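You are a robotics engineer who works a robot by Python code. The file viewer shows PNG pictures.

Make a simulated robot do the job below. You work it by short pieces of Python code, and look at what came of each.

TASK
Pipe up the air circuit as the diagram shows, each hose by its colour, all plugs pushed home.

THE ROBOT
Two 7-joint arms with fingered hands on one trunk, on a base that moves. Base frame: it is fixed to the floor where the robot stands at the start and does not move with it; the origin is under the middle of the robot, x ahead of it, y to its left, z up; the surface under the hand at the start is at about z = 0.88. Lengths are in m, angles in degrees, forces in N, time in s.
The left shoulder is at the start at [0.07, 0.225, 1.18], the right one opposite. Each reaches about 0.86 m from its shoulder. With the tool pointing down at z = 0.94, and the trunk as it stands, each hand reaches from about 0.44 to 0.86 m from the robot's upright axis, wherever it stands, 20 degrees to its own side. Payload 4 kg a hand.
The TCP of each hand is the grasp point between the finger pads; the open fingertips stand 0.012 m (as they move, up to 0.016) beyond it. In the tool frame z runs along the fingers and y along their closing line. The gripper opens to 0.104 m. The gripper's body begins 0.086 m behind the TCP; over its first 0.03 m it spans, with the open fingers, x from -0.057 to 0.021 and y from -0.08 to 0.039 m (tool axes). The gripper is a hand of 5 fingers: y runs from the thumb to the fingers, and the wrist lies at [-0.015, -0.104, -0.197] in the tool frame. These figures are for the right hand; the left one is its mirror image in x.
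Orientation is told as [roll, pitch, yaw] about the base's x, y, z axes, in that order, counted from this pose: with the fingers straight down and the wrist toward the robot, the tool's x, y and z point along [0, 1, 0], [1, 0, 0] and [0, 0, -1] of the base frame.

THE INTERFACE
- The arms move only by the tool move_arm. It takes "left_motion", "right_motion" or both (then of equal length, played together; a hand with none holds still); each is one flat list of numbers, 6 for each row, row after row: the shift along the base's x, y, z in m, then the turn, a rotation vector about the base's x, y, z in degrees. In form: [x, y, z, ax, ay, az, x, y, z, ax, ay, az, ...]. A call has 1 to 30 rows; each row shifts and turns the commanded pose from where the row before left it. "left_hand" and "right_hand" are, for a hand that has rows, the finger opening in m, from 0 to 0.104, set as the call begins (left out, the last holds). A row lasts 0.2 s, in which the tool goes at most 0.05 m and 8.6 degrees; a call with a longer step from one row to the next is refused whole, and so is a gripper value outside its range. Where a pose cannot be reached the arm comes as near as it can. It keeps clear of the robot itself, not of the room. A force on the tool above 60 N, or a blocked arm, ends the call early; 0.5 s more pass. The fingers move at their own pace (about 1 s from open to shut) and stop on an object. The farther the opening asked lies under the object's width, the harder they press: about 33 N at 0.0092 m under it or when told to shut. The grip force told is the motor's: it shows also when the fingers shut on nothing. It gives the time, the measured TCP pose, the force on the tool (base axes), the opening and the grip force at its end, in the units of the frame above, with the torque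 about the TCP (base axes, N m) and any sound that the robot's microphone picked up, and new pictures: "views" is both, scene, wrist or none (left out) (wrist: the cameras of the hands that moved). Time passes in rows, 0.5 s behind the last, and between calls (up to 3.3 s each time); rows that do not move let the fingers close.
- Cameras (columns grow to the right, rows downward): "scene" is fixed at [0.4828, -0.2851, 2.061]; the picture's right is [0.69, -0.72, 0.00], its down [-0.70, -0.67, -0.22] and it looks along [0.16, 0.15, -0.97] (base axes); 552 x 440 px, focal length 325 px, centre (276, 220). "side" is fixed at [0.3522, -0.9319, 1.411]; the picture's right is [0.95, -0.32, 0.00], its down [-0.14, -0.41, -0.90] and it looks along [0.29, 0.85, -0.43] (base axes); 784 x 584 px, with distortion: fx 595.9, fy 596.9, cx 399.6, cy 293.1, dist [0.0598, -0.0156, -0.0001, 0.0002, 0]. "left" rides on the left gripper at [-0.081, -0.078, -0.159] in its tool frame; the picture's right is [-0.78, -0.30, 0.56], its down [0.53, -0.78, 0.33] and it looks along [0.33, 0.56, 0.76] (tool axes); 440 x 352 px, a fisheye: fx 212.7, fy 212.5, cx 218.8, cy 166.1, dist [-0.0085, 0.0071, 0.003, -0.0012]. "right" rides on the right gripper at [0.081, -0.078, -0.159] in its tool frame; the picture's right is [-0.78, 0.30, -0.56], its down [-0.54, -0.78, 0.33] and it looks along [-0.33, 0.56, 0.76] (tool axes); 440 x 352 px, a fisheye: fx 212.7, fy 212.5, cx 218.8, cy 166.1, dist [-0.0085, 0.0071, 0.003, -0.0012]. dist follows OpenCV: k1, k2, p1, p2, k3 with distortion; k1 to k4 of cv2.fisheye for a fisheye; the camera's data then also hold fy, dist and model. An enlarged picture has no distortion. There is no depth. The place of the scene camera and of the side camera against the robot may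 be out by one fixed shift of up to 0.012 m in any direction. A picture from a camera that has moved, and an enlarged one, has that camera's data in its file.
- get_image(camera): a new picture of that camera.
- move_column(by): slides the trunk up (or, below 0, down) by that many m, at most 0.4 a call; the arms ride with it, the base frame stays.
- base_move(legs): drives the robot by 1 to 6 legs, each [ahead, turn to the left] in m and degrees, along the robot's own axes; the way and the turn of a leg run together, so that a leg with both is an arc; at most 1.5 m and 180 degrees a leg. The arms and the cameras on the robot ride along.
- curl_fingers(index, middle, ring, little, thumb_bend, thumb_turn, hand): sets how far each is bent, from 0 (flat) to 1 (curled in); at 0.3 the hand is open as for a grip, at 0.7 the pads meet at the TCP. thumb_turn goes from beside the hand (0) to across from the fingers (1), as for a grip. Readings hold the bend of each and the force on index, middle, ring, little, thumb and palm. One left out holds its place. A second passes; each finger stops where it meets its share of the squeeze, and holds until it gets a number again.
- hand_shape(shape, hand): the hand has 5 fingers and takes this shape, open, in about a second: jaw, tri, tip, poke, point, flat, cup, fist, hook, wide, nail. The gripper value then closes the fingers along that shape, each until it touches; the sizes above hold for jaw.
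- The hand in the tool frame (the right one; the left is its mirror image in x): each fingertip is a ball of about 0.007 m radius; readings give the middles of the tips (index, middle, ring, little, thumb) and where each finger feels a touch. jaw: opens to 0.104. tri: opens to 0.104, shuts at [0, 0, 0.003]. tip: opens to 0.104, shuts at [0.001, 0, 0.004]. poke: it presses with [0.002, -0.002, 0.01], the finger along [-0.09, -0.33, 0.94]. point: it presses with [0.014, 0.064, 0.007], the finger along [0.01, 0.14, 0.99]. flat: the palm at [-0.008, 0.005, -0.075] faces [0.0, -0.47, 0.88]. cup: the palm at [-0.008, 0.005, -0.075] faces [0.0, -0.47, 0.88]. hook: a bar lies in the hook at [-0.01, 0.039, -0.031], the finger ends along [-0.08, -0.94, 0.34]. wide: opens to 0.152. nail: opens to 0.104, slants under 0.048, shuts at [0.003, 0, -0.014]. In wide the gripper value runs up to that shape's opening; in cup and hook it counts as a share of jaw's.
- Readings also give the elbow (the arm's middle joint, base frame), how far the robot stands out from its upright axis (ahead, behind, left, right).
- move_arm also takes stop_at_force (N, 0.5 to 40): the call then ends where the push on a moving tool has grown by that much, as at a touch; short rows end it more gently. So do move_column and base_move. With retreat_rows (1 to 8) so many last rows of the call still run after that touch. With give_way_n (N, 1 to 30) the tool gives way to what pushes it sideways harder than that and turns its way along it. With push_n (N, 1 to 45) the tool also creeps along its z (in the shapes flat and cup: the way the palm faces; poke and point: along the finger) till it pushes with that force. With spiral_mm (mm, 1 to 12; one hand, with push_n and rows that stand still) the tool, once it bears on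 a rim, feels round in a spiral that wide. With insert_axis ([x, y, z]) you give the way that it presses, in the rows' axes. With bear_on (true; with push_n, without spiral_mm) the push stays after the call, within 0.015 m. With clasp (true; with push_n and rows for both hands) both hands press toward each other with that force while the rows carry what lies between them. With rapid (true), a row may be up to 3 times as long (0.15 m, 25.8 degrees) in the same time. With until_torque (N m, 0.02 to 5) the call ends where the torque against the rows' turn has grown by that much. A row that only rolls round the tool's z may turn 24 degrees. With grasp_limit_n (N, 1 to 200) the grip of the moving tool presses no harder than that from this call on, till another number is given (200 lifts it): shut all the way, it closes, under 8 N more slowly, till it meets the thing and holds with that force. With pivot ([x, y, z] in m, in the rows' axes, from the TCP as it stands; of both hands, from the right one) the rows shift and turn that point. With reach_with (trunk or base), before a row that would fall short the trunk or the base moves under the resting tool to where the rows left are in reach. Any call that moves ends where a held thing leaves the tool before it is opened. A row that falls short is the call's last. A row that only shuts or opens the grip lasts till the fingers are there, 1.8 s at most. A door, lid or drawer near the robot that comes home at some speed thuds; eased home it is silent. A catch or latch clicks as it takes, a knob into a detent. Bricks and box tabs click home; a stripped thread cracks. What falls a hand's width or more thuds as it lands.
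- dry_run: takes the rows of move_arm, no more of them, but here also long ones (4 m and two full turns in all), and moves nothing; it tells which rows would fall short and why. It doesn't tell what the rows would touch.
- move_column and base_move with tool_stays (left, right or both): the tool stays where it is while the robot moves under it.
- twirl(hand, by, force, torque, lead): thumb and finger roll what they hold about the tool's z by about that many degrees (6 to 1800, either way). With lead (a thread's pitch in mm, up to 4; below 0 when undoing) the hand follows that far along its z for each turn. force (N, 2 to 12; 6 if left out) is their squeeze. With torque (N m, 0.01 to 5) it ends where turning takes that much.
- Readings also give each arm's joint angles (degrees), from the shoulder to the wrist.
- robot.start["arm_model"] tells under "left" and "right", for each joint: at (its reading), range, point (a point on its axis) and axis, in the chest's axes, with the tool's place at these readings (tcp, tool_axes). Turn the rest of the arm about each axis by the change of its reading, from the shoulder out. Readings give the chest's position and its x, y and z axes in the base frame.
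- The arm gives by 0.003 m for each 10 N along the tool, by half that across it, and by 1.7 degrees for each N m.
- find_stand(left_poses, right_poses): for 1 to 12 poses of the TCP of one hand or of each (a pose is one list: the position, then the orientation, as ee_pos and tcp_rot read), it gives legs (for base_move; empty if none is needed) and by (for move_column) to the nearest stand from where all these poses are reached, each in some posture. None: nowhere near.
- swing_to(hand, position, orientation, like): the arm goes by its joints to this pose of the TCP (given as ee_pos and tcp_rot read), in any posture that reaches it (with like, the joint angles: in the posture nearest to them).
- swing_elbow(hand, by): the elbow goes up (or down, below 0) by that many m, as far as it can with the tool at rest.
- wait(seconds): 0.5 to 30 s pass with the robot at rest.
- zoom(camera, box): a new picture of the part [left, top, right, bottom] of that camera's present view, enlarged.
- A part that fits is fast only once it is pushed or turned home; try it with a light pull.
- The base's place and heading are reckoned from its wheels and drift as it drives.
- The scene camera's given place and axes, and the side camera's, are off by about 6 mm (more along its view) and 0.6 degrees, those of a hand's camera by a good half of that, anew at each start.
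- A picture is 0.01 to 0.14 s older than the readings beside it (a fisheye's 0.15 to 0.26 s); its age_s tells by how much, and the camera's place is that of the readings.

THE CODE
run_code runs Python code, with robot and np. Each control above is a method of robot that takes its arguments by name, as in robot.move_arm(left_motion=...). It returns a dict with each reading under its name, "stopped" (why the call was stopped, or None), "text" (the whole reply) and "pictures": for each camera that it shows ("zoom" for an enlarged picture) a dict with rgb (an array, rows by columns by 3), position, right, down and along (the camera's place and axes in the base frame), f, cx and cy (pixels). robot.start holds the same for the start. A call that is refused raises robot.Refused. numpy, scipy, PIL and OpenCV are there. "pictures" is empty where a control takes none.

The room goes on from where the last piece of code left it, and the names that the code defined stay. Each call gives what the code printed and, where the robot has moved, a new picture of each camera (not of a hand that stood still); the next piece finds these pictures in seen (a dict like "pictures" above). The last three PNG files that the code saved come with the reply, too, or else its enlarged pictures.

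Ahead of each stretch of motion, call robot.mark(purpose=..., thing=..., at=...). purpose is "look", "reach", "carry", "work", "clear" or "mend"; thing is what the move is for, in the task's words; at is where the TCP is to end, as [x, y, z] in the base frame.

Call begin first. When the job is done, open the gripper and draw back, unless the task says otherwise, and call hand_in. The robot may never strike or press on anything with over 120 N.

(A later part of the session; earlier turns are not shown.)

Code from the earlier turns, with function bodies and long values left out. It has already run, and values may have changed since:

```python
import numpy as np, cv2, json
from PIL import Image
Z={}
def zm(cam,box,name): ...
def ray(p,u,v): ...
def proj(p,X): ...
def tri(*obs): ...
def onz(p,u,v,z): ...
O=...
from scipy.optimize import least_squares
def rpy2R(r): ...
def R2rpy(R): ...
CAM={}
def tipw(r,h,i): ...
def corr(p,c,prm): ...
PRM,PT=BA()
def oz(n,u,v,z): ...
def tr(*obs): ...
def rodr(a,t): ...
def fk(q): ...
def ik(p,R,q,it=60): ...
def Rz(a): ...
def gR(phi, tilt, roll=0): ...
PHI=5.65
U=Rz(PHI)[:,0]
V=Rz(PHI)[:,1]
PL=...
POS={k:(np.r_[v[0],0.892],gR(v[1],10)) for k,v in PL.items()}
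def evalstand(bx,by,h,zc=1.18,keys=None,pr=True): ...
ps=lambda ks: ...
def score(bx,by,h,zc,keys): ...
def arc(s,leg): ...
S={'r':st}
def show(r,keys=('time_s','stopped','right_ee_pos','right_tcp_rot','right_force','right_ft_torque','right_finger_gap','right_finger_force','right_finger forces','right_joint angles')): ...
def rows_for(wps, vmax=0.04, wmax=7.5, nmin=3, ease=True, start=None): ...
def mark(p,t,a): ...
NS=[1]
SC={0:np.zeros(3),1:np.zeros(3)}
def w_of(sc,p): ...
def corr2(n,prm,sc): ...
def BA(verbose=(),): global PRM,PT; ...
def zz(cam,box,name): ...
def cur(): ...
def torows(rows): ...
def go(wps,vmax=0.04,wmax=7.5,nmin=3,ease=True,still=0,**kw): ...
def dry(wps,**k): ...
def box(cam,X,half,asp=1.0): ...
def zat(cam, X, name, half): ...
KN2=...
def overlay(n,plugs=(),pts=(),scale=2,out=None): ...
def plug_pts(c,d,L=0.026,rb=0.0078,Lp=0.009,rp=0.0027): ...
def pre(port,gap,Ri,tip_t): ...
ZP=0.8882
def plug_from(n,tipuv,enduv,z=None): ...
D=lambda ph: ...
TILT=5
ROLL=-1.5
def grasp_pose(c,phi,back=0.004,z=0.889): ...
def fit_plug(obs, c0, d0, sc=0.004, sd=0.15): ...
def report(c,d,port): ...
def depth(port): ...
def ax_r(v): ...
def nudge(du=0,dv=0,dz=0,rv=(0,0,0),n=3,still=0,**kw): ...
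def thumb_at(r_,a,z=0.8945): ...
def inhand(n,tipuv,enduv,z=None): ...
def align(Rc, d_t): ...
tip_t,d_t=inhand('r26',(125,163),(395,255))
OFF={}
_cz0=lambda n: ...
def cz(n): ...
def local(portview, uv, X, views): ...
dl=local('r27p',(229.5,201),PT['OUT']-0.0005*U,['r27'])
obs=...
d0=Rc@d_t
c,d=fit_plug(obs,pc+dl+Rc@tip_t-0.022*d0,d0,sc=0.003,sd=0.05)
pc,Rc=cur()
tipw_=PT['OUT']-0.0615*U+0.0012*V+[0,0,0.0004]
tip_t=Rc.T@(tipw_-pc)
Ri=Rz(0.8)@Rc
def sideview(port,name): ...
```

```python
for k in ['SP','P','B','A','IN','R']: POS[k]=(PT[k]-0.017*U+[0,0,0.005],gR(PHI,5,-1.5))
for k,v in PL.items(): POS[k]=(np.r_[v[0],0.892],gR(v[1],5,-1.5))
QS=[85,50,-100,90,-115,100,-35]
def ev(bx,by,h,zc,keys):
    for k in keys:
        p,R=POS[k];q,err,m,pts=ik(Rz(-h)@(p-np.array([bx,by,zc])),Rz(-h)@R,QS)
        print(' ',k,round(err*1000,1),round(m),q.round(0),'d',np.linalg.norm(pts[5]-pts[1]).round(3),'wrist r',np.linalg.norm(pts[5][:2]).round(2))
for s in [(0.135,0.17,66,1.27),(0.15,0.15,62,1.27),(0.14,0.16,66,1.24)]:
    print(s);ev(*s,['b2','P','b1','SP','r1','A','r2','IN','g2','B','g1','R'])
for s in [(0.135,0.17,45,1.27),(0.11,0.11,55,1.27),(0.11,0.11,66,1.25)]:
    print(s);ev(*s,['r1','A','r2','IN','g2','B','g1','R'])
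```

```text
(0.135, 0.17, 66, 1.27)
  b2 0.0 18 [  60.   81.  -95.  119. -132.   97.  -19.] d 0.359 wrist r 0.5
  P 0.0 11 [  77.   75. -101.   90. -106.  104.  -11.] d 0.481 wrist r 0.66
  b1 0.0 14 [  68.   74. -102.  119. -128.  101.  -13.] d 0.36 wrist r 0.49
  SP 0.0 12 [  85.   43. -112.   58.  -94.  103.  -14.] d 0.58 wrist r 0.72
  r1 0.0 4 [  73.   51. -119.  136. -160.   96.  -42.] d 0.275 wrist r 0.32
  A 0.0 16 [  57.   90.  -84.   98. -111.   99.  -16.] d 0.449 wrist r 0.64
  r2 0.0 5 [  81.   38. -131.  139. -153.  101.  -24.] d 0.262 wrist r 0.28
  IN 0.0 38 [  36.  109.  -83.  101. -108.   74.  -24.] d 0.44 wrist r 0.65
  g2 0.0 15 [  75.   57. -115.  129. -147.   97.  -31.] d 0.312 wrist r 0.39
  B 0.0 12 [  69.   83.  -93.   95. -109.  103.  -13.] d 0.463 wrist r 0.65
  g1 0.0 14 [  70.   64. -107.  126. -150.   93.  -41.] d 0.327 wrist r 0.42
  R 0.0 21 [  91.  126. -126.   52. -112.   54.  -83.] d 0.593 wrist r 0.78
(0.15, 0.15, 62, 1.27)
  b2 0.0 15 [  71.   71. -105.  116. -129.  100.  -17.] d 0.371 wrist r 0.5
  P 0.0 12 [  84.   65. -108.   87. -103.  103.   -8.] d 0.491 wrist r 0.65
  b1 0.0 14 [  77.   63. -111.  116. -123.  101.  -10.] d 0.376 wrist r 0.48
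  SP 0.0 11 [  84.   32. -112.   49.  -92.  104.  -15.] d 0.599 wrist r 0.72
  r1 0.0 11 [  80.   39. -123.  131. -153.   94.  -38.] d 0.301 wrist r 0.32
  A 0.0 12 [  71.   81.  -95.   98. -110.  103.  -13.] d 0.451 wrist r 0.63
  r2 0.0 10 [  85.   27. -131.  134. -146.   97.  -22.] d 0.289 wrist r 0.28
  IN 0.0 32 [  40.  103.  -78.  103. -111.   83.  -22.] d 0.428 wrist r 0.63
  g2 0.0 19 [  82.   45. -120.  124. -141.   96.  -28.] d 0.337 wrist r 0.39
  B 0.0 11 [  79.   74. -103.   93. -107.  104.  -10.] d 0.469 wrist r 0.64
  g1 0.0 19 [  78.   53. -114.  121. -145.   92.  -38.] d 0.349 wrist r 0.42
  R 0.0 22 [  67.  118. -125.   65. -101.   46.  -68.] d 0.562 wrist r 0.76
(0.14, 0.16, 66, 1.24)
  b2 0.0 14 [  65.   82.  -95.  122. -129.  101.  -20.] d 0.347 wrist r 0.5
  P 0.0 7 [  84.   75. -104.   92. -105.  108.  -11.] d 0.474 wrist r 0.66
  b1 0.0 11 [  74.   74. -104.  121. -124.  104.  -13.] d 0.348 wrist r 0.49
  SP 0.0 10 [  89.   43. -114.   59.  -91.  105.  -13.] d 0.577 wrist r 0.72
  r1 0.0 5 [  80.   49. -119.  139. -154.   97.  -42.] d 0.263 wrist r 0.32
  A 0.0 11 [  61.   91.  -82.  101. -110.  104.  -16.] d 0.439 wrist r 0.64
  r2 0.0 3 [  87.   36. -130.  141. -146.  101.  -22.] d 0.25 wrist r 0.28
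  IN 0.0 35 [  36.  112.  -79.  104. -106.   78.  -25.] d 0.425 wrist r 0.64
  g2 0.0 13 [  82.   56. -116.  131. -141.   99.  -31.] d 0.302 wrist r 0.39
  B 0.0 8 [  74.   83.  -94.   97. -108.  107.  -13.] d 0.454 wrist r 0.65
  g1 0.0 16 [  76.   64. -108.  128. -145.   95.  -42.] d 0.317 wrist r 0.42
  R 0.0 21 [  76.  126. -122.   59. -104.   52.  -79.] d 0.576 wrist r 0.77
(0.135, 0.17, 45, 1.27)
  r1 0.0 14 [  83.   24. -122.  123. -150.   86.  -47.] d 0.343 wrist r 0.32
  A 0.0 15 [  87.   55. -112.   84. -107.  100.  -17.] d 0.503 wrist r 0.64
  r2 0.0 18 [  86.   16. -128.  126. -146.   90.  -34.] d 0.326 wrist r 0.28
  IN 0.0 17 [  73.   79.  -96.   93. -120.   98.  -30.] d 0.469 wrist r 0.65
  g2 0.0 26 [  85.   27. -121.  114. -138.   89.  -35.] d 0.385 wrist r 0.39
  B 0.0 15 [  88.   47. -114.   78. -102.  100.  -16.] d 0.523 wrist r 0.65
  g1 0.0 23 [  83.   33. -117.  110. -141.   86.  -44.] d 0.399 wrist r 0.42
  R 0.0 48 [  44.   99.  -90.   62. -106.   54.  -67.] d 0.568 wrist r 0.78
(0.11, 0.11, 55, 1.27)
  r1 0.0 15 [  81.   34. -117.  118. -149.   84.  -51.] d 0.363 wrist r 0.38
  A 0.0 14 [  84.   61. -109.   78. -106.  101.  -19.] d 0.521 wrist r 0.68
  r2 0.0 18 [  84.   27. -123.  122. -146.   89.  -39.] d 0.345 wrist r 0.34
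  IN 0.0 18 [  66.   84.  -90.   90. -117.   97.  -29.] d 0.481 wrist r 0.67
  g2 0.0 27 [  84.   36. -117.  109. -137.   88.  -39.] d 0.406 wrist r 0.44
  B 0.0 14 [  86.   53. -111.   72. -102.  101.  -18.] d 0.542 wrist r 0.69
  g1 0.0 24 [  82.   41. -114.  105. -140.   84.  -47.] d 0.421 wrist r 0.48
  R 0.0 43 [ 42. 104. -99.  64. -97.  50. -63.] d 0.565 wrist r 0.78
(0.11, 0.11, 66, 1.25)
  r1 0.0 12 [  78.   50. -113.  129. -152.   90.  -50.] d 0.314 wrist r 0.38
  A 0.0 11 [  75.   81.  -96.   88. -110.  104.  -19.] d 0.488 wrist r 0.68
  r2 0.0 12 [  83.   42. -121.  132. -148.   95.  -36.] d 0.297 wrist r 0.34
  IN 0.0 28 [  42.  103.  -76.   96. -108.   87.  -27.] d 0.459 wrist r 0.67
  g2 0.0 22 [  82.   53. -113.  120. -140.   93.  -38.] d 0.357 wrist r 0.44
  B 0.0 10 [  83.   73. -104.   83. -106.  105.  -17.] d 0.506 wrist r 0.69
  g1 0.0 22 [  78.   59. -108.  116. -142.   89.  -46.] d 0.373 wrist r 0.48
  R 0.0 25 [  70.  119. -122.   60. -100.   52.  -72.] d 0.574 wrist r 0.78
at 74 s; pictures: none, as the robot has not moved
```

```python
pc,Rc=cur()
hold=np.array([0.71,0.06,0.965])
mark('clear','yellow hose plug in port OUT',hold)
r=nudge(du=-4,n=1,right_hand=0.028)
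pc,Rc=cur()
r=go([(pc-0.025*U+[0,0,0.022],Rc),(hold,gR(25,TILT,ROLL))],vmax=0.035,right_hand=0.032)
zat('side',PT['OUT']-0.015*U,'s30',26)
mark('reach','blue hose plug',[0.711,0.27,0.89])
r=show(robot.move_column(by=0.085,tool_stays='right'))
r=show(robot.base_move(legs=[[0.01,38],[0.147,2]],tool_stays='right'))
print(r['robot x, y, heading'],r['chest position'],r['chest axes'])
```

```text
{'time_s': 75.3, 'stopped': None, 'ee_pos': [0.8314, -0.0412, 0.9264], 'tcp_rot': [5.4, -1.7, -93.8], 'force': [-0.4, 0.1, 0.5], 'ft_torque': [0.04, -0.02, 0.0], 'finger_gap': 0.0269, 'finger_force': 0.0, 'finger forces': [0.1, 0.0, 0.1, 0.1, 0.1, 0.0], 'joint angles': [89.4, 9.1, -117.6, 22.2, -98.0, 99.3, -51.5]}
  > right joints allow a turn about the tool's z of: [0.0, -130.0]
rows 8
{'time_s': 77.9, 'stopped': None, 'ee_pos': [0.7111, 0.0535, 0.9654], 'tcp_rot': [5.1, -1.2, -65.8], 'force': [0.6, 0.2, 0.1], 'ft_torque': [0.0, 0.0, -0.02], 'finger_gap': 0.0302, 'finger_force': 0.0, 'finger forces': [0.1, 0.1, 0.0, 0.0, 0.0, 0.0], 'joint angles': [102.7, 20.2, -114.4, 79.1, -100.7, 101.3, -35.5]}
  > right joints allow a turn about the tool's z of: [230.0, -120.0]
  world [0.7106 0.0597 0.9654] err mm [ 0.6 -0.3  0.4]
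{'time_s': 79.8, 'stopped': None, 'ee_pos': [0.7114, 0.0554, 0.9632], 'tcp_rot': [4.9, -1.3, -65.4], 'force': [-0.2, -0.3, 0.0], 'ft_torque': [0.04, 0.01, -0.03], 'finger_gap': 0.0302, 'finger_force': 0.1, 'finger forces': [0.0, 0.0, 0.0, 0.1, 0.1, 0.0], 'joint angles': [94.6, 18.0, -118.0, 75.7, -104.8, 94.4, -32.4]}
{'time_s': 89.3, 'stopped': None, 'ee_pos': [0.7116, 0.0497, 0.9639], 'tcp_rot': [5.0, -0.9, -65.8], 'force': [-0.4, 0.6, 0.1], 'ft_torque': [0.01, 0.05, 0.03], 'finger_gap': 0.0302, 'finger_force': 0.0, 'finger forces': [0.0, 0.0, 0.1, 0.0, 0.1, 0.0], 'joint angles': [101.9, 118.6, -121.9, 136.2, -133.8, 109.5, -32.4]}
[0.1511, 0.1483, 61.4] [0.1523, 0.1477, 1.2608] [[0.4816, 0.8764, -0.0004], [-0.8764, 0.4816, 0.0002], [0.0004, 0.0003, 1.0]]
at 89 s; pictures: scene, right, left, side, s30.png
```

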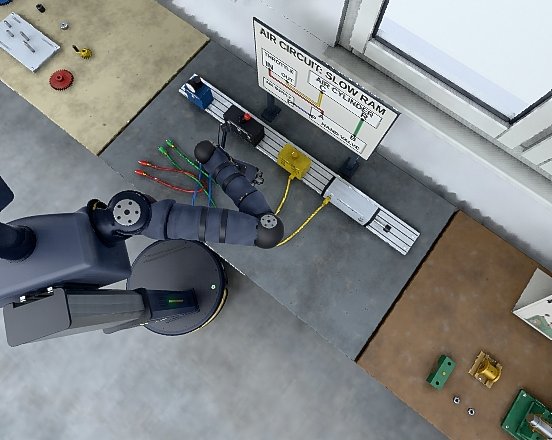

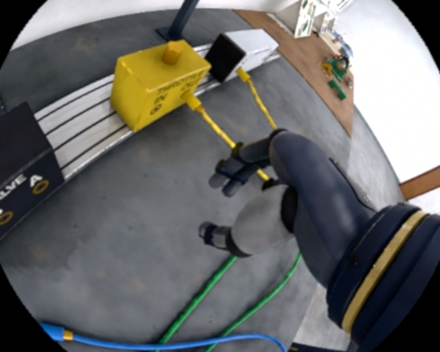

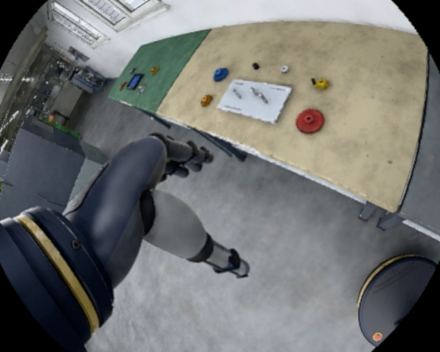

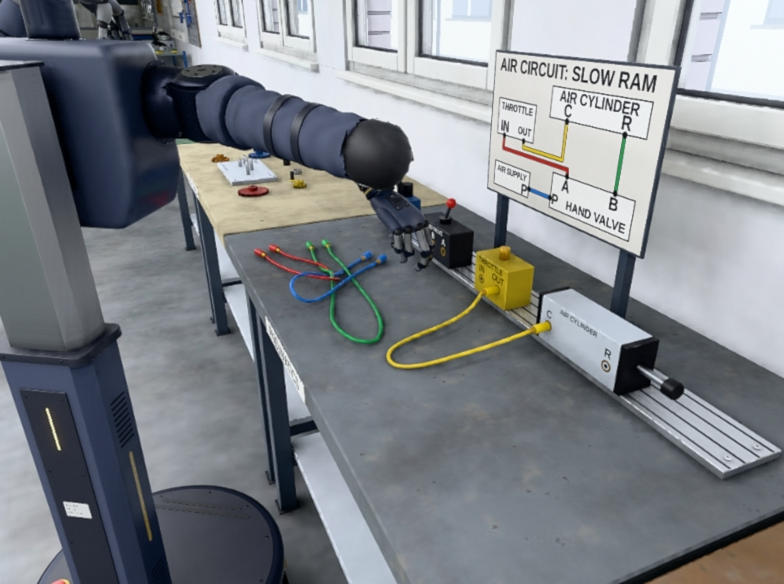

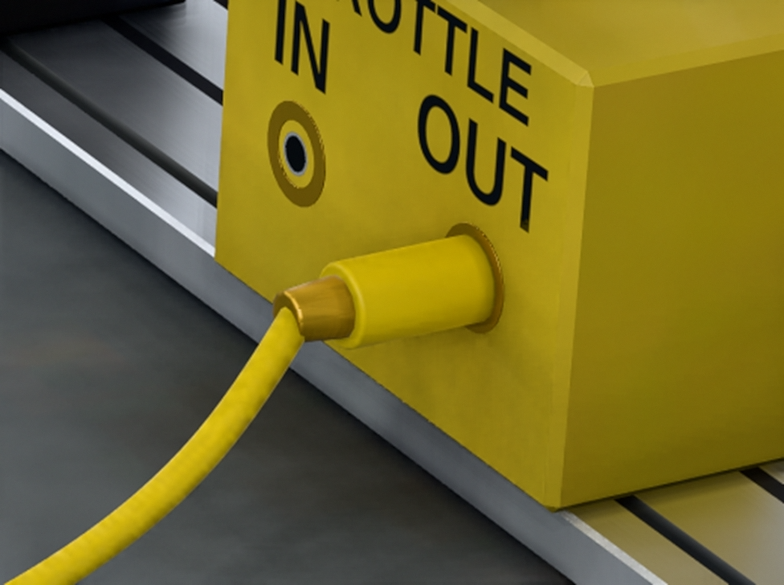

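```python
NS[0]=2;SC[2]=SC[1]+np.array([0,0.006,0.008])
zat('right',PT['IN'],'r31',35);zat('right',PT['A']+0.02*V,'r31a',45);zat('side',cur()[0],'s31',40)
r=S['r']
print(proj(cz('r31'),PT['IN']),proj(cz('r31a'),PT['A']),proj(cz('r31a'),PT['B']),[proj(cz('s31'),w_of(SC[2],tipw(r,'right',i))) for i in (0,1,4)])
```

```text
[244.3086 244.2098] [307.7123 147.7048] [ 58.5925 275.3842] [array([475.8309, 322.2355]), array([429.3553, 344.0126]), array([326.8167, 282.2722])]
at 89 s; pictures: r31.png, r31a.png, s31.png
```

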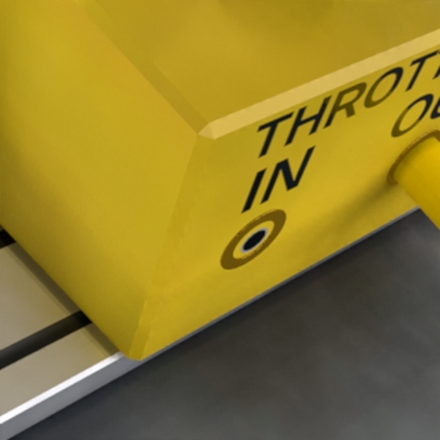

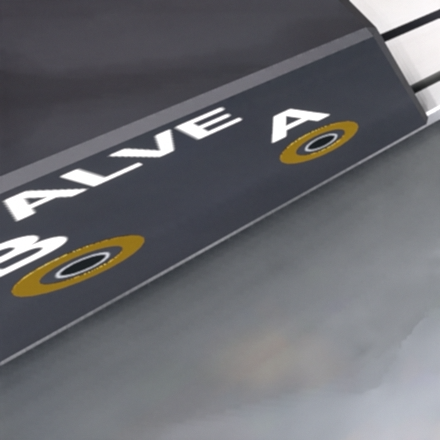

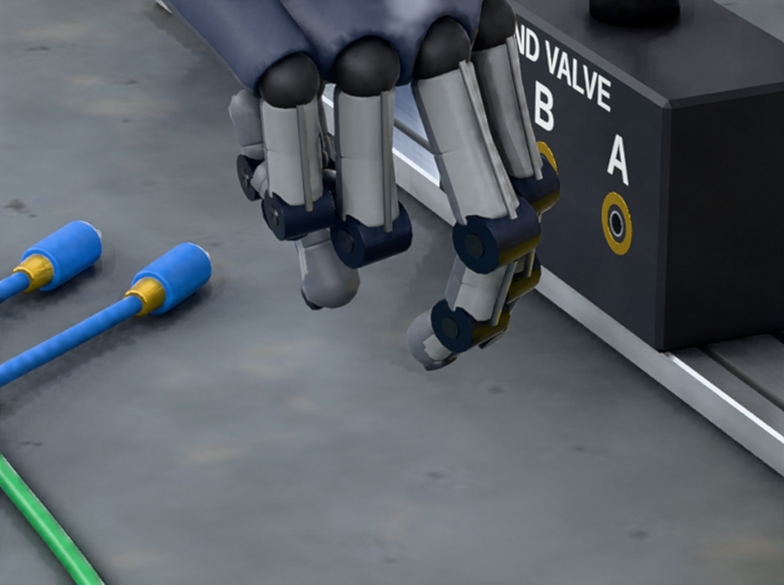

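```python
O['IN'].append(('r31',254,240));O['A']+=[('r31a',320.5,143),('s31',616.5,224)];O['B'].append(('r31a',82,266))
KN2+=[(tipw(r,'right',1),2,[('s31',433,339)]),(tipw(r,'right',4),2,[('s31',331,279)])]
BA(['IN','A','B','P','SP','b2','b1'])
c=(PT['b2']+oz('t_bplug',347.5,201,ZP))/2;print(c)
p,R=grasp_pose(c,44.3)
dry([(p+[0,0,0.028],R)])
mark('reach','blue hose plug',p)
r=go([(p+[0,-0.03,0.045],gR(42,TILT,ROLL)),(p+[0,0,0.028],R)],vmax=0.035)
zat('right',c+[0,0,0.005],'r32',45);zat('right',PT['P'],'r32p',45)
```

```text
cost 22.6 233 {0: [0.0, 0.0, 0.0], 1: [0.06, 5.32, 0.47], 2: [0.67, 13.47, 1.05]}
IN [0.8422 0.025  0.9241] [('s_comp1', [0.9, 0.0]), ('t_c2', [-0.2, 0.3]), ('l_c1', [-0.3, -0.2]), ('r_c2', [-0.5, -0.9]), ('r2_c2', [-0.1, -0.0]), ('r31', [0.8, 1.0])]
A [0.826  0.1838 0.9241] [('s_comp1', [-0.5, 0.4]), ('t_c1', [0.5, -0.3]), ('l_c1', [0.2, 0.1]), ('r_c1', [-1.2, -0.1]), ('r31a', [0.1, 0.2]), ('s31', [0.3, -0.2])]
B [0.8209 0.2315 0.9245] [('s_comp1', [-0.6, -0.2]), ('t_c1', [0.8, 0.3]), ('l_c1', [-0.1, 0.4]), ('r_c1', [1.1, 0.4]), ('r31a', [-0.1, 0.0])]
P [0.8161 0.2798 0.9244] [('s_comp1', [-0.3, -0.3]), ('t_c1', [0.2, -0.6]), ('l_c1', [0.2, 0.5]), ('r_c1', [0.4, 1.0])]
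SP [0.7986 0.4576 0.9235] [('s_comp1', [-0.8, -0.1]), ('t_c1', [0.1, -0.4]), ('r_c1', [0.5, 0.1])]
b2 [0.714  0.2753 0.887 ] [('s_hoses', [-2.7, 0.4]), ('t_cross', [0.4, -0.1]), ('l_h2', [-1.2, -1.0]), ('r_c1', [0.7, 0.8]), ('l_c1', [-0.9, -1.4])]
b1 [0.6869 0.3053 0.8869] [('s_hoses', [-1.2, 0.1]), ('t_cross', [0.6, -0.4]), ('l_h2', [-0.8, -1.1]), ('r_c1', [0.2, 0.4])]
[0.7133 0.2745 0.8876]
rows 8
every row is in reach
right fingertips at the last pose, as now bent (base frame): [[0.736, 0.245, 0.915], [0.723, 0.233, 0.914], [0.686, 0.242, 0.97], [0.677, 0.235, 0.976], [0.697, 0.273, 0.914]]
rows 9
{'time_s': 91.4, 'stopped': None, 'ee_pos': [0.7139, 0.2565, 0.9178], 'tcp_rot': [4.9, -1.5, -46.5], 'force': [0.9, -0.6, 1.2], 'ft_torque': [0.02, -0.03, 0.0], 'finger_gap': 0.0303, 'finger_force': 0.2, 'finger forces': [0.0, 0.0, 0.0, 0.1, 0.0, 0.0], 'joint angles': [89.4, 72.6, -119.4, 121.3, -123.0, 100.1, -15.8]}
  > right joints allow a turn about the tool's z of: [220.0, -120.0]
  world [0.7099 0.272  0.9178] err mm [-0.6  0.3  0.8]
at 91 s; pictures: scene, right, side, r32.png, r32p.png
```

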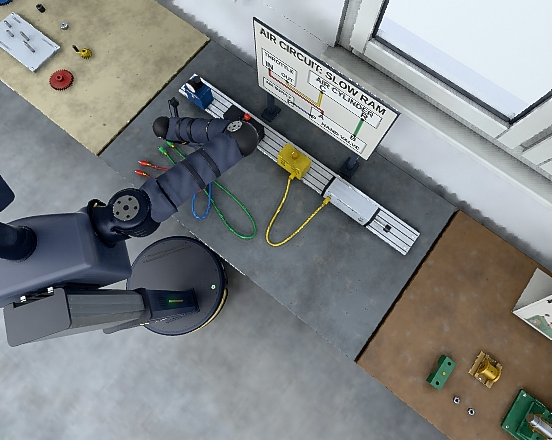

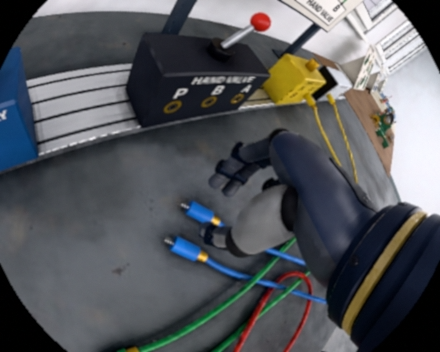

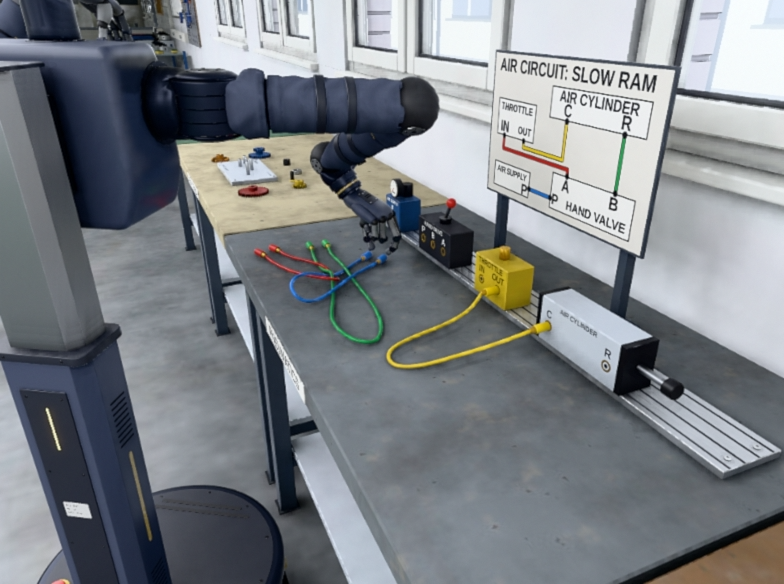

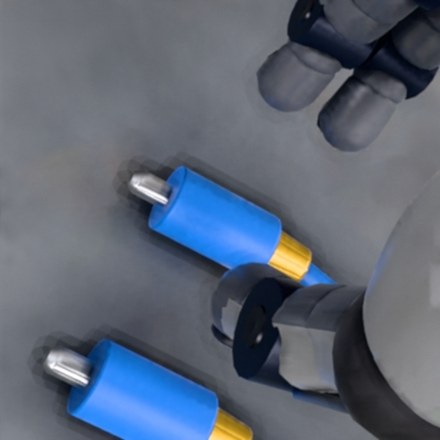

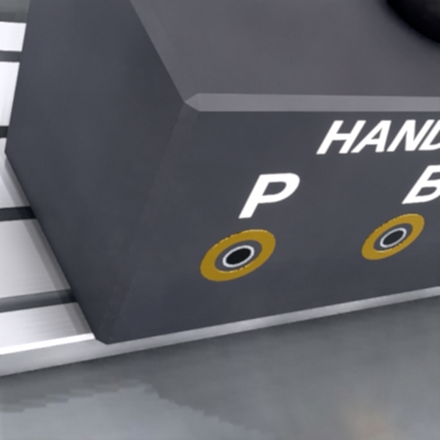

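```python
b2=plug_from('r32',(132,181),(304,266));overlay('r32',[(b2[0],D(b2[1]))])
for k,uv in(('P',(238,256)),('B',(393,237))):
    e=PT[k]-oz('r32p',*uv,PT[k][2]);print(k,'offset u,v',e@U*1e3,e@V*1e3)
def pick(pl,thing,name,dphi=-3,back=0.0042):
    p=np.r_[(pl[0]-back*D(pl[1]))[:2],0.8912];R=gR(pl[1]+dphi,TILT,ROLL)
    mark('reach',thing,p)
    r=go([(p+[0,0,0.010],R),(p,R)],vmax=0.008,stop_at_force=2.5)
    r=show(robot.move_arm(right_motion=[0.]*6*3,right_hand=0.0,grasp_limit_n=12))
    print(r['right_fingertips'],cur()[0])
    zz('right',[172,170,242,240],name)
pick(b2,'blue hose plug','r33')
```

```text
plug [0.7102 0.2756 0.8882] phi 45.9 len 0.0448
P offset u,v 2.709471384902211 -2.1576362437659014
B offset u,v 2.463232198744538 -3.279875136014429
rows 6
{'time_s': 93.0, 'stopped': None, 'ee_pos': [0.7113, 0.2563, 0.8926], 'tcp_rot': [5.1, -1.4, -48.1], 'force': [0.3, -0.1, 2.5], 'ft_torque': [0.01, 0.03, 0.0], 'finger_gap': 0.03, 'finger_force': 0.1, 'finger forces': [0.0, 0.1, 0.1, 0.0, 1.8, 0.0], 'joint angles': [85.8, 70.3, -120.0, 118.5, -123.8, 97.4, -12.7]}
  > right_touch: [-, -, -, -, [-0.0031, -0.0265, 0.0113]]
  > right joints allow a turn about the tool's z of: [210.0, -60.0]
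  world [0.7073 0.2718 0.8926] err mm [ 0.  -0.8  1.4]
{'time_s': 94.2, 'stopped': None, 'ee_pos': [0.7114, 0.2558, 0.893], 'tcp_rot': [5.0, -1.4, -48.2], 'force': [0.3, 0.2, 2.8], 'ft_torque': [0.01, 0.03, -0.06], 'finger_gap': 0.0075, 'finger_force': 11.1, 'finger forces': [1.6, 1.2, 0.0, 0.0, 4.7, 0.1], 'joint angles': [85.8, 70.3, -120.0, 118.5, -123.8, 97.5, -12.7]}
  > right_mean force: [0.1, 0.11, 2.67]
  > right_touch: [[0.0086, 0.0052, 0.006], [-0.0097, 0.0072, 0.0053], -, -, [0.0003, -0.0138, 0.0081]]
  > right joints allow a turn about the tool's z of: [210.0, -60.0]
[[0.0091, 0.0114, 0.0045], [-0.0092, 0.012, 0.0042], [-0.0254, -0.0077, -0.0556], [-0.0355, -0.0077, -0.0617], [0.0001, -0.0151, 0.0044]] [0.7074 0.2713 0.893 ]
at 94 s; pictures: scene, right, side, r32_o.png, r33.png
```

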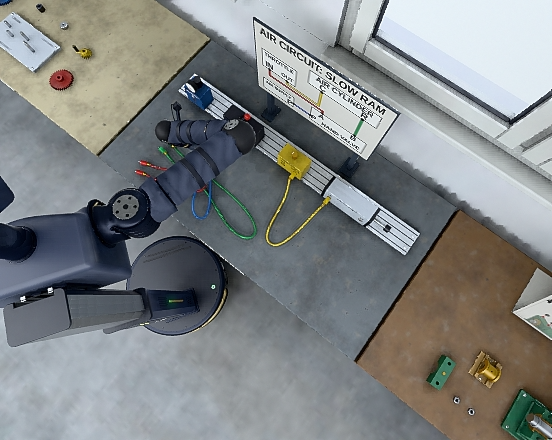

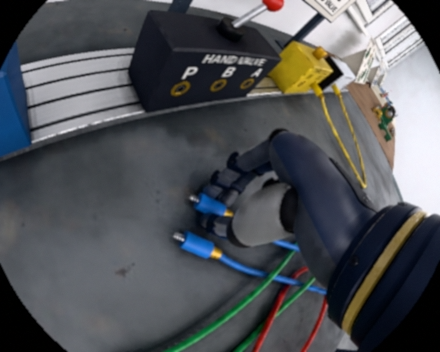

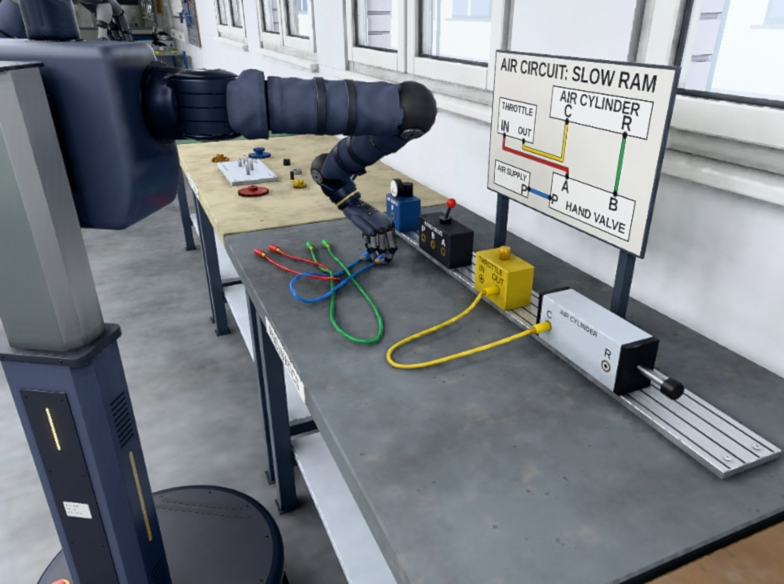

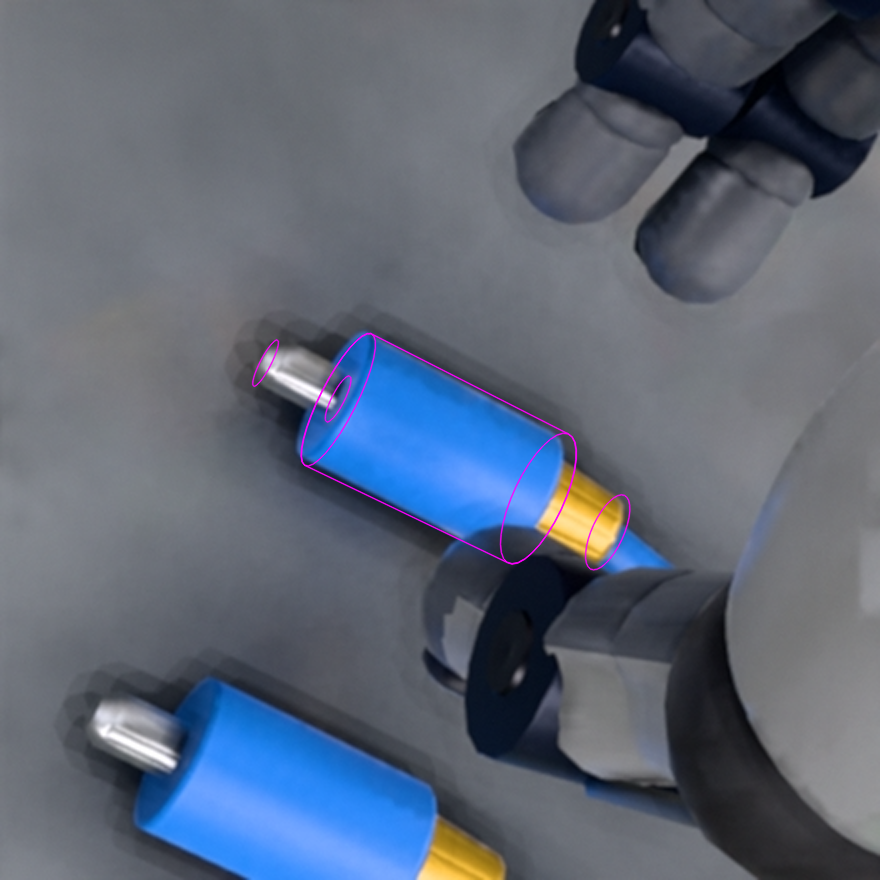

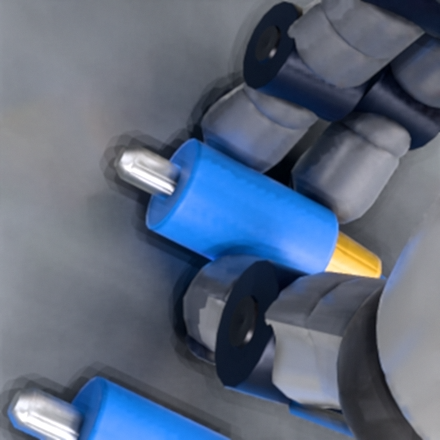

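```python
tip_t,d_t=inhand('r33',(118,161),(375,279));print(tip_t,d_t)
pc,Rc=cur();Ri=align(Rc,d_t);print(R2rpy(Ri))
tgt=pre('P',0.066,Ri,tip_t)+[0,0,0.0005]
mark('carry','blue hose plug to valve port P',pre('P',0.005,Ri,tip_t))
rows=[0,0,0.001,0,0,0,0,0,0.002,0,0,0]
def carry(wps,vmax=0.02,wmax=6,**kw):
    pc,Rc=cur()
    rows=torows([0,0,0.001,0,0,0,0,0,0.002,0,0,0]+rows_for(wps,vmax,wmax,start=(pc+[0,0,0.003],Rc)))
    print('rows',len(rows)//6)
    r=show(robot.move_arm(right_motion=rows,**kw));print('  world',cur()[0],'err mm',((cur()[0]-wps[-1][0])*1000).round(1),r['right_fingertips']);return r
r=carry([(pc+[0.005,0.002,0.016],Rz(-5)@Rc),(tgt,Ri)],vmax=0.015)
def look3(port,n):
    zz('right',[172,170,242,240],'r'+n);zat('right',PT[port],'r'+n+'p',30);zat('side',cur()[0]+0.012*U,'s'+n,24)
look3('P','34')
```

```text
plug [0.7086 0.2759 0.8882] phi 47.1 len 0.0463
[ 0.0255 -0.0043  0.0069] [ 0.9937 -0.0734  0.0851]
[  5.      -1.4    -88.5628]
rows 12
{'time_s': 97.2, 'stopped': None, 'ee_pos': [0.727, 0.2538, 0.9285], 'tcp_rot': [5.3, -1.2, -89.6], 'force': [0.2, -0.1, -1.8], 'ft_torque': [-0.02, 0.02, 0.02], 'finger_gap': 0.0087, 'finger_force': 12.2, 'finger forces': [5.7, 5.9, 0.0, 0.0, 11.6, 0.1], 'joint angles': [86.1, 68.3, -110.1, 102.8, -96.8, 105.9, 8.7]}
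  > right_touch: [[0.008, 0.006, 0.0044], [-0.0074, 0.0084, 0.0044], -, -, [-0.0007, -0.0085, 0.0036]]
  > right joints allow a turn about the tool's z of: [180.0, -160.0]
  world [0.723  0.2695 0.9285] err mm [-1.5  1.1 -1.2] [[0.0083, 0.0113, 0.0042], [-0.0079, 0.0119, 0.0041], [-0.0241, -0.0055, -0.0644], [-0.0368, -0.0057, -0.0705], [-0.0004, -0.0121, 0.0032]]
at 98 s; pictures: scene, right, side, r34.png, r34p.png, s34.png
```

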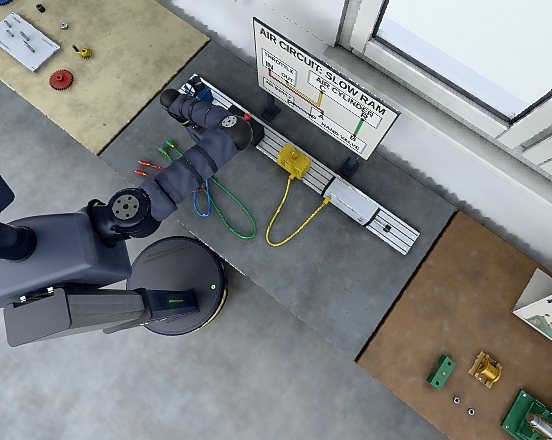

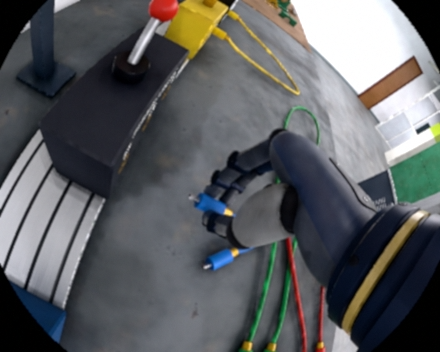

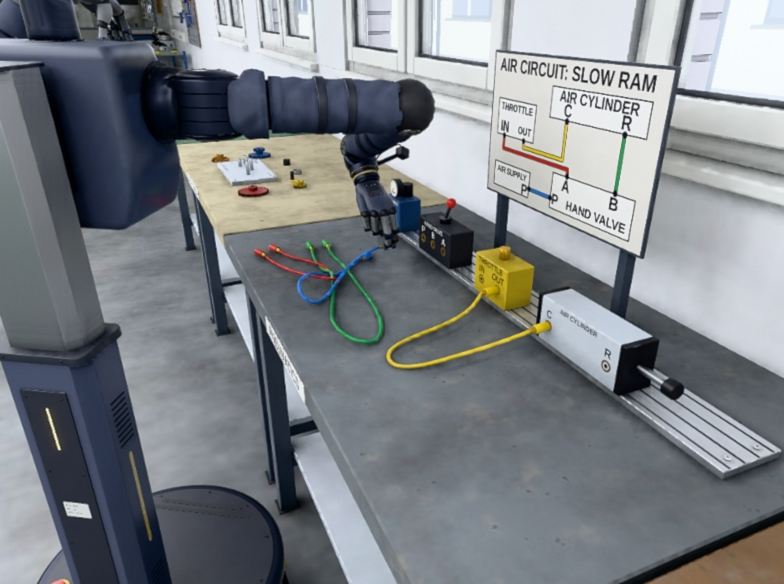

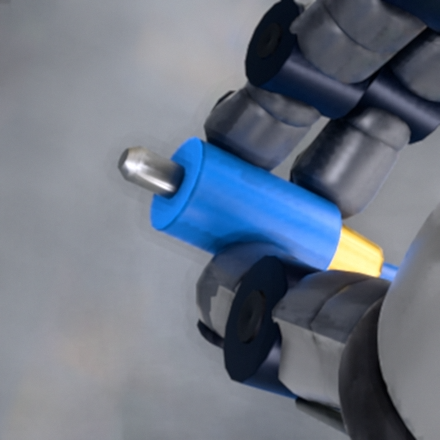

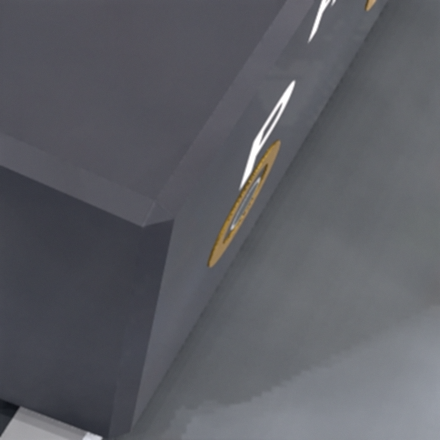

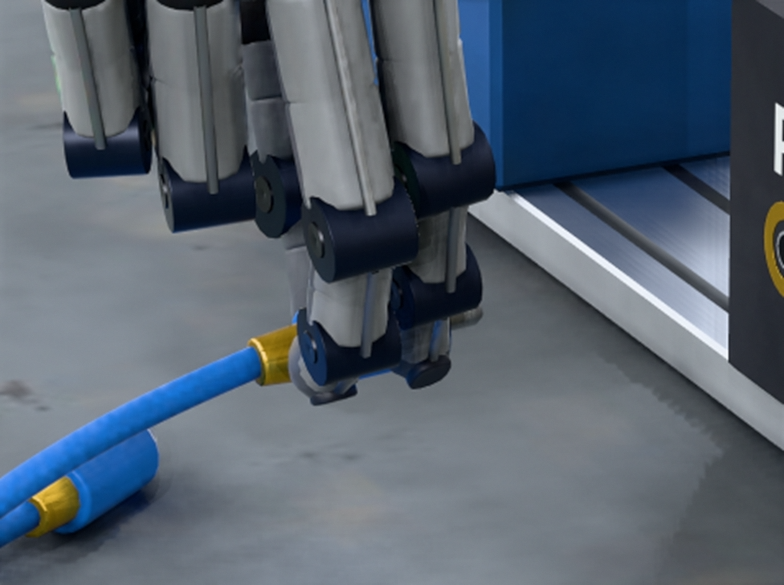

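```python
def measure(port,n,portuv,obs):
    global c,d,dl
    dl=local('r'+n+'p',portuv,PT[port]-0.0003*U,['r'+n])
    pc,Rc=cur();d0=Rc@d_t
    c,d=fit_plug([((o[0]+n),)+tuple(o[1:]) for o in obs],pc+dl+Rc@tip_t-0.022*d0,d0,sc=0.003,sd=0.05);report(c,d,port)
    overlay('r'+n,[(c,d)]);overlay('s'+n,[(c,d)],scale=1)
measure('P','34',(245,204),[('r','ax',123,161,0.022),('r','ax',175,182,0.013),('r','sil',205,141),('r','sil',335,204),('r','sil',162,231),('r','sil',210,251),
('s','ax',257,362,-0.0235),('s','ax',482,315,0.022)])
```

```text
hand offset (u,v) mm [-0.8  2.7]
res [ 1.4 -1.6 -1.  -0.2 -0.8  2.2 -1.3  0.1  1.8 -0.3 -0.4 -1.5 -1.5 -1.1
 -2.  -2.   0.5 -0.2 -2.2  0.9  0.4]
tip-port (u,v,z) mm [-64.4  -0.9  -2.5] heading 6.2 pitch up 2.7 tool tip [ 0.0284 -0.0024  0.0092] tool d [ 0.9956 -0.0824  0.044 ]
at 98 s; pictures: r34_o.png, s34_o.png
```

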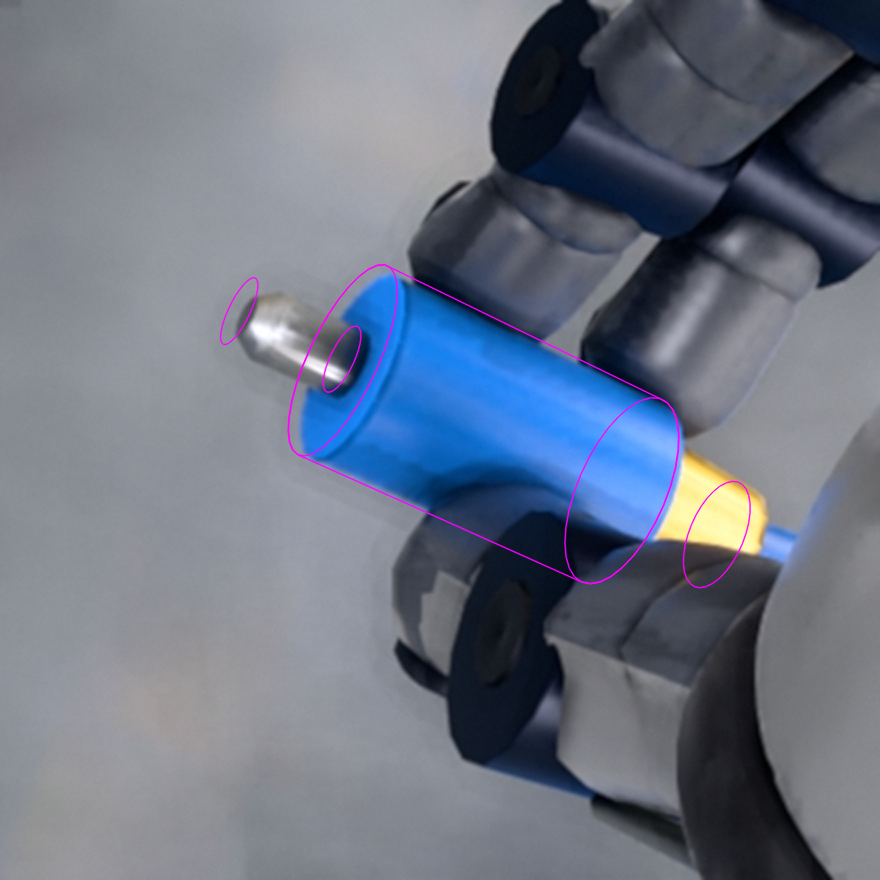

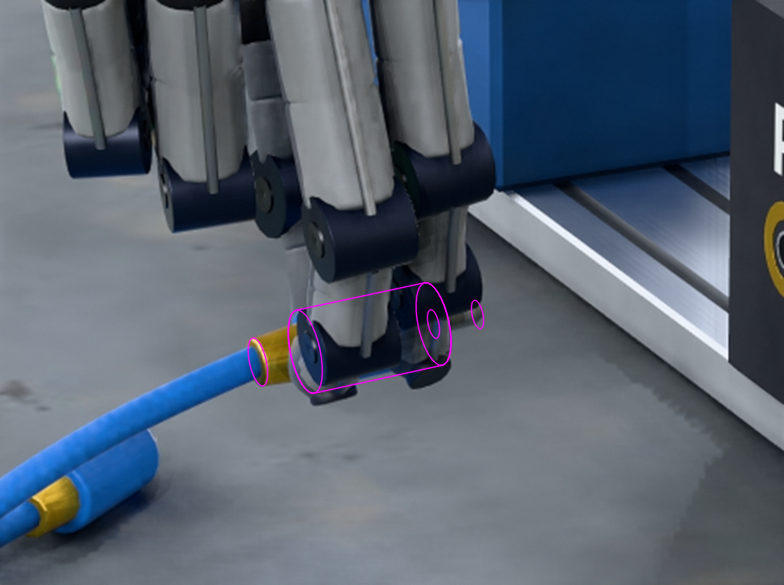

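```python
def fit_plug(obs,c0,d0,sc=0.004,sd=0.15):
    a=np.cross(d0,[0,0,1]);a/=np.linalg.norm(a);b=np.cross(d0,a)
    P={o[0]:cz(o[0]) for o in obs}
    def un(x):
        d=d0+x[3]*a+x[4]*b;return c0+x[:3],d/np.linalg.norm(d)
    def res(x):
        c,d=un(x);r=list(x[:3]/sc)+list(x[3:5]/sd)+[x[5]/0.003]
        for o in obs:
            O_,e=ray(P[o[0]],o[2],o[3])
            if CAM[o[0]]=='side':O_=O_+x[5]*U
            if o[1]=='ax':
                w=c+o[4]*d-O_;r+=list((w-(w@e)*e)/0.0004)
            elif o[1]=='sil':
                n=np.cross(e,d);n/=np.linalg.norm(n);r.append((abs((c-O_)@n)-0.0078)/0.00025)
        return r
    s=least_squares(res,np.zeros(6),x_scale=[.001]*3+[.03]*2+[.001]);c,d=un(s.x)
    print('res',np.round(s.fun,1),'side u shift',round(s.x[5]*1e3,1));return c,d
measure('P','34',(245,204),[('r','ax',123,161,0.022),('r','ax',175,182,0.013),('r','sil',205,141),('r','sil',335,204),('r','sil',162,231),('r','sil',210,251),
('s','ax',257,362,-0.0235),('s','ax',482,315,0.022)])
ZTOP=0.9695
F=oz('r34p',153,200,ZTOP);print(F)
def approach(port,n,thing,F,gap=0.005):
    global tip_t,d_t,Ri,tip_h
    pc,Rc=cur();tip_t=Rc.T@(c+0.022*d-pc);d_t=Rc.T@d;tip_h=Rc.T@(c+0.022*d-pc-dl)
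    Ri=align(Rc,d_t);print(R2rpy(Ri))
    mark('work',thing,pre(port,-0.009,Ri,tip_t))
    r=go([(pre(port,0.03,Ri,tip_t),Ri),(pre(port,gap,Ri,tip_t),Ri)],vmax=0.02);depth(port)
    zz('right',[172,170,242,240],'r'+n);zat('right',F,'r'+n+'p',30);zat('side',PT[port]-0.02*U,'s'+n,24)
    print('corner predicted',proj(cz('r'+n+'p'),F-dl))
approach('P','35','blue hose plug into valve port P',F)
```

```text
hand offset (u,v) mm [-0.8  2.7]
res [ 1.1 -1.6 -1.  -0.1 -0.7 -0.6  0.2 -1.2  0.5 -0.1 -0.1  0.1 -1.3 -1.1
 -1.2 -2.2 -0.   0.   0.1 -0.  -0.1 -0.2] side u shift -1.9
tip-port (u,v,z) mm [-65.4  -1.1  -2.9] heading 5.9 pitch up 2.3 tool tip [ 0.0275 -0.0022  0.0095] tool d [ 0.9957 -0.0771  0.0512]
[0.816  0.3041 0.9695]
[  3.0522  -1.3748 -88.7714]
rows 6
{'time_s': 100.4, 'stopped': None, 'ee_pos': [0.7906, 0.2599, 0.9332], 'tcp_rot': [2.9, -1.8, -90.0], 'force': [0.4, -0.8, 0.1], 'ft_torque': [-0.01, 0.01, 0.01], 'finger_gap': 0.0083, 'finger_force': 8.7, 'finger forces': [4.0, 4.3, 0.1, 0.1, 7.8, 0.0], 'joint angles': [85.7, 66.3, -109.2, 88.2, -97.6, 105.0, -5.0]}
  > right_touch: [[0.008, 0.0055, 0.005], [-0.0064, 0.0078, 0.0051], -, -, [0.0009, -0.0075, 0.0051]]
  > right joints allow a turn about the tool's z of: [190.0, -150.0]
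  world [0.7865 0.2768 0.9332] err mm [3.2 0.1 0.7]
tip-port (u,v,z) mm [-1.8 -0.4  0.6]
corner predicted [224.721  182.0523]
at 101 s; pictures: scene, right, side, r35.png, r35p.png, s35.png
```

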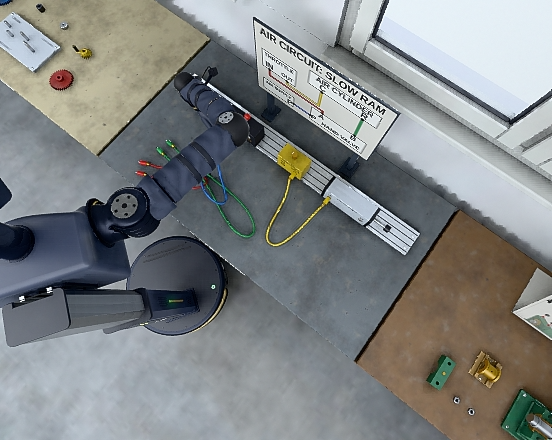

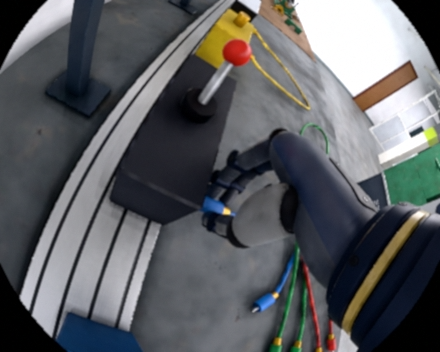

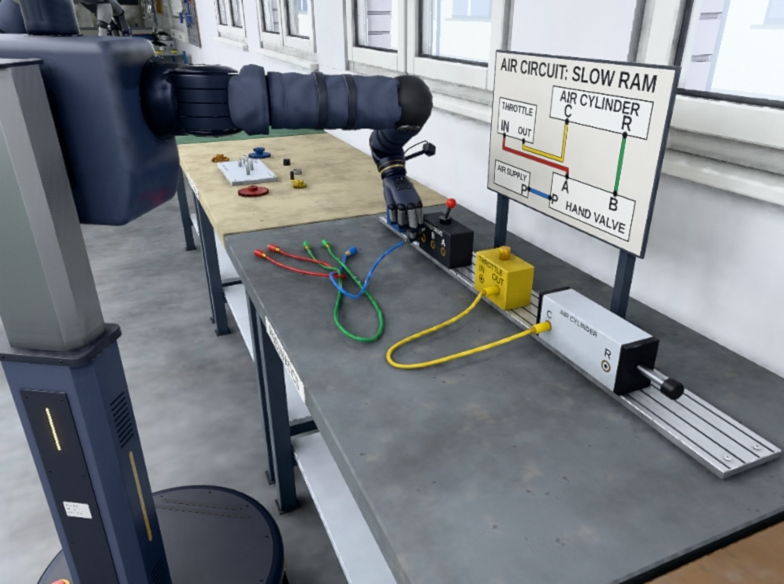

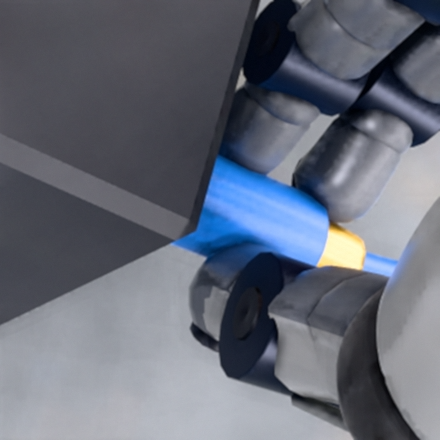

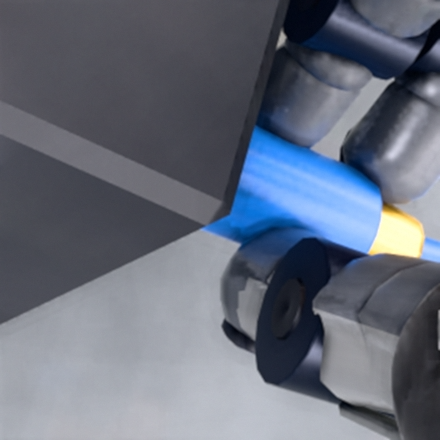

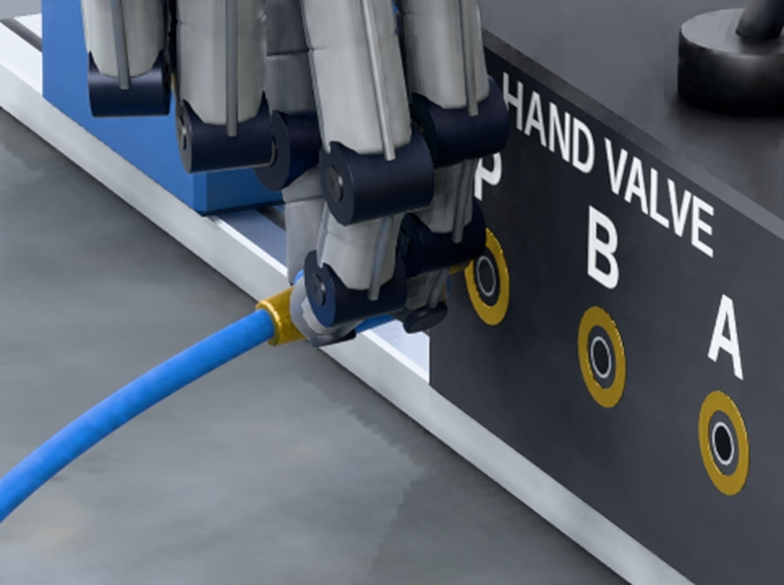

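```python
im=Z['s35']['rgb'][200:380,240:540];im=np.clip((im/255.)**0.6*255,0,255).astype(np.uint8)
Image.fromarray(cv2.resize(im,None,fx=4,fy=4,interpolation=cv2.INTER_CUBIC)).save('crop.png')
dl2=local('r35p',(222,201),F,['r35'])
pc,Rc=cur()
obs=[('r35','sil',222,156),('r35','sil',322,202),('r35','sil',182,247),('r35','sil',203,256),('r35','ax',358,263,-0.0235),('s35','ax',265,326,-0.0235)]
c,d=fit_plug(obs,pc+dl2+Rc@(tip_h-0.022*d_t),Rc@d_t,sc=0.003,sd=0.08);report(c,d,'P')
overlay('r35',[(c,d)]);overlay('s35',[(c,d)],[PT['P']],scale=2)
```

```text
hand offset (u,v) mm [-0.5  0.8]
res [-0.4  0.4 -1.4 -0.2  0.4 -0.3 -0.8 -1.8 -0.8 -0.6 -0.1  1.6 -0.8 -0.
 -0.  -0. ] side u shift -1.0
tip-port (u,v,z) mm [-2.7 -0.6 -4.4] heading 6.6 pitch up -2.0 tool tip [ 0.0264 -0.0021  0.0145] tool d [ 0.9918 -0.0978  0.0828]
at 101 s; pictures: crop.png, r35_o.png, s35_o.png
```

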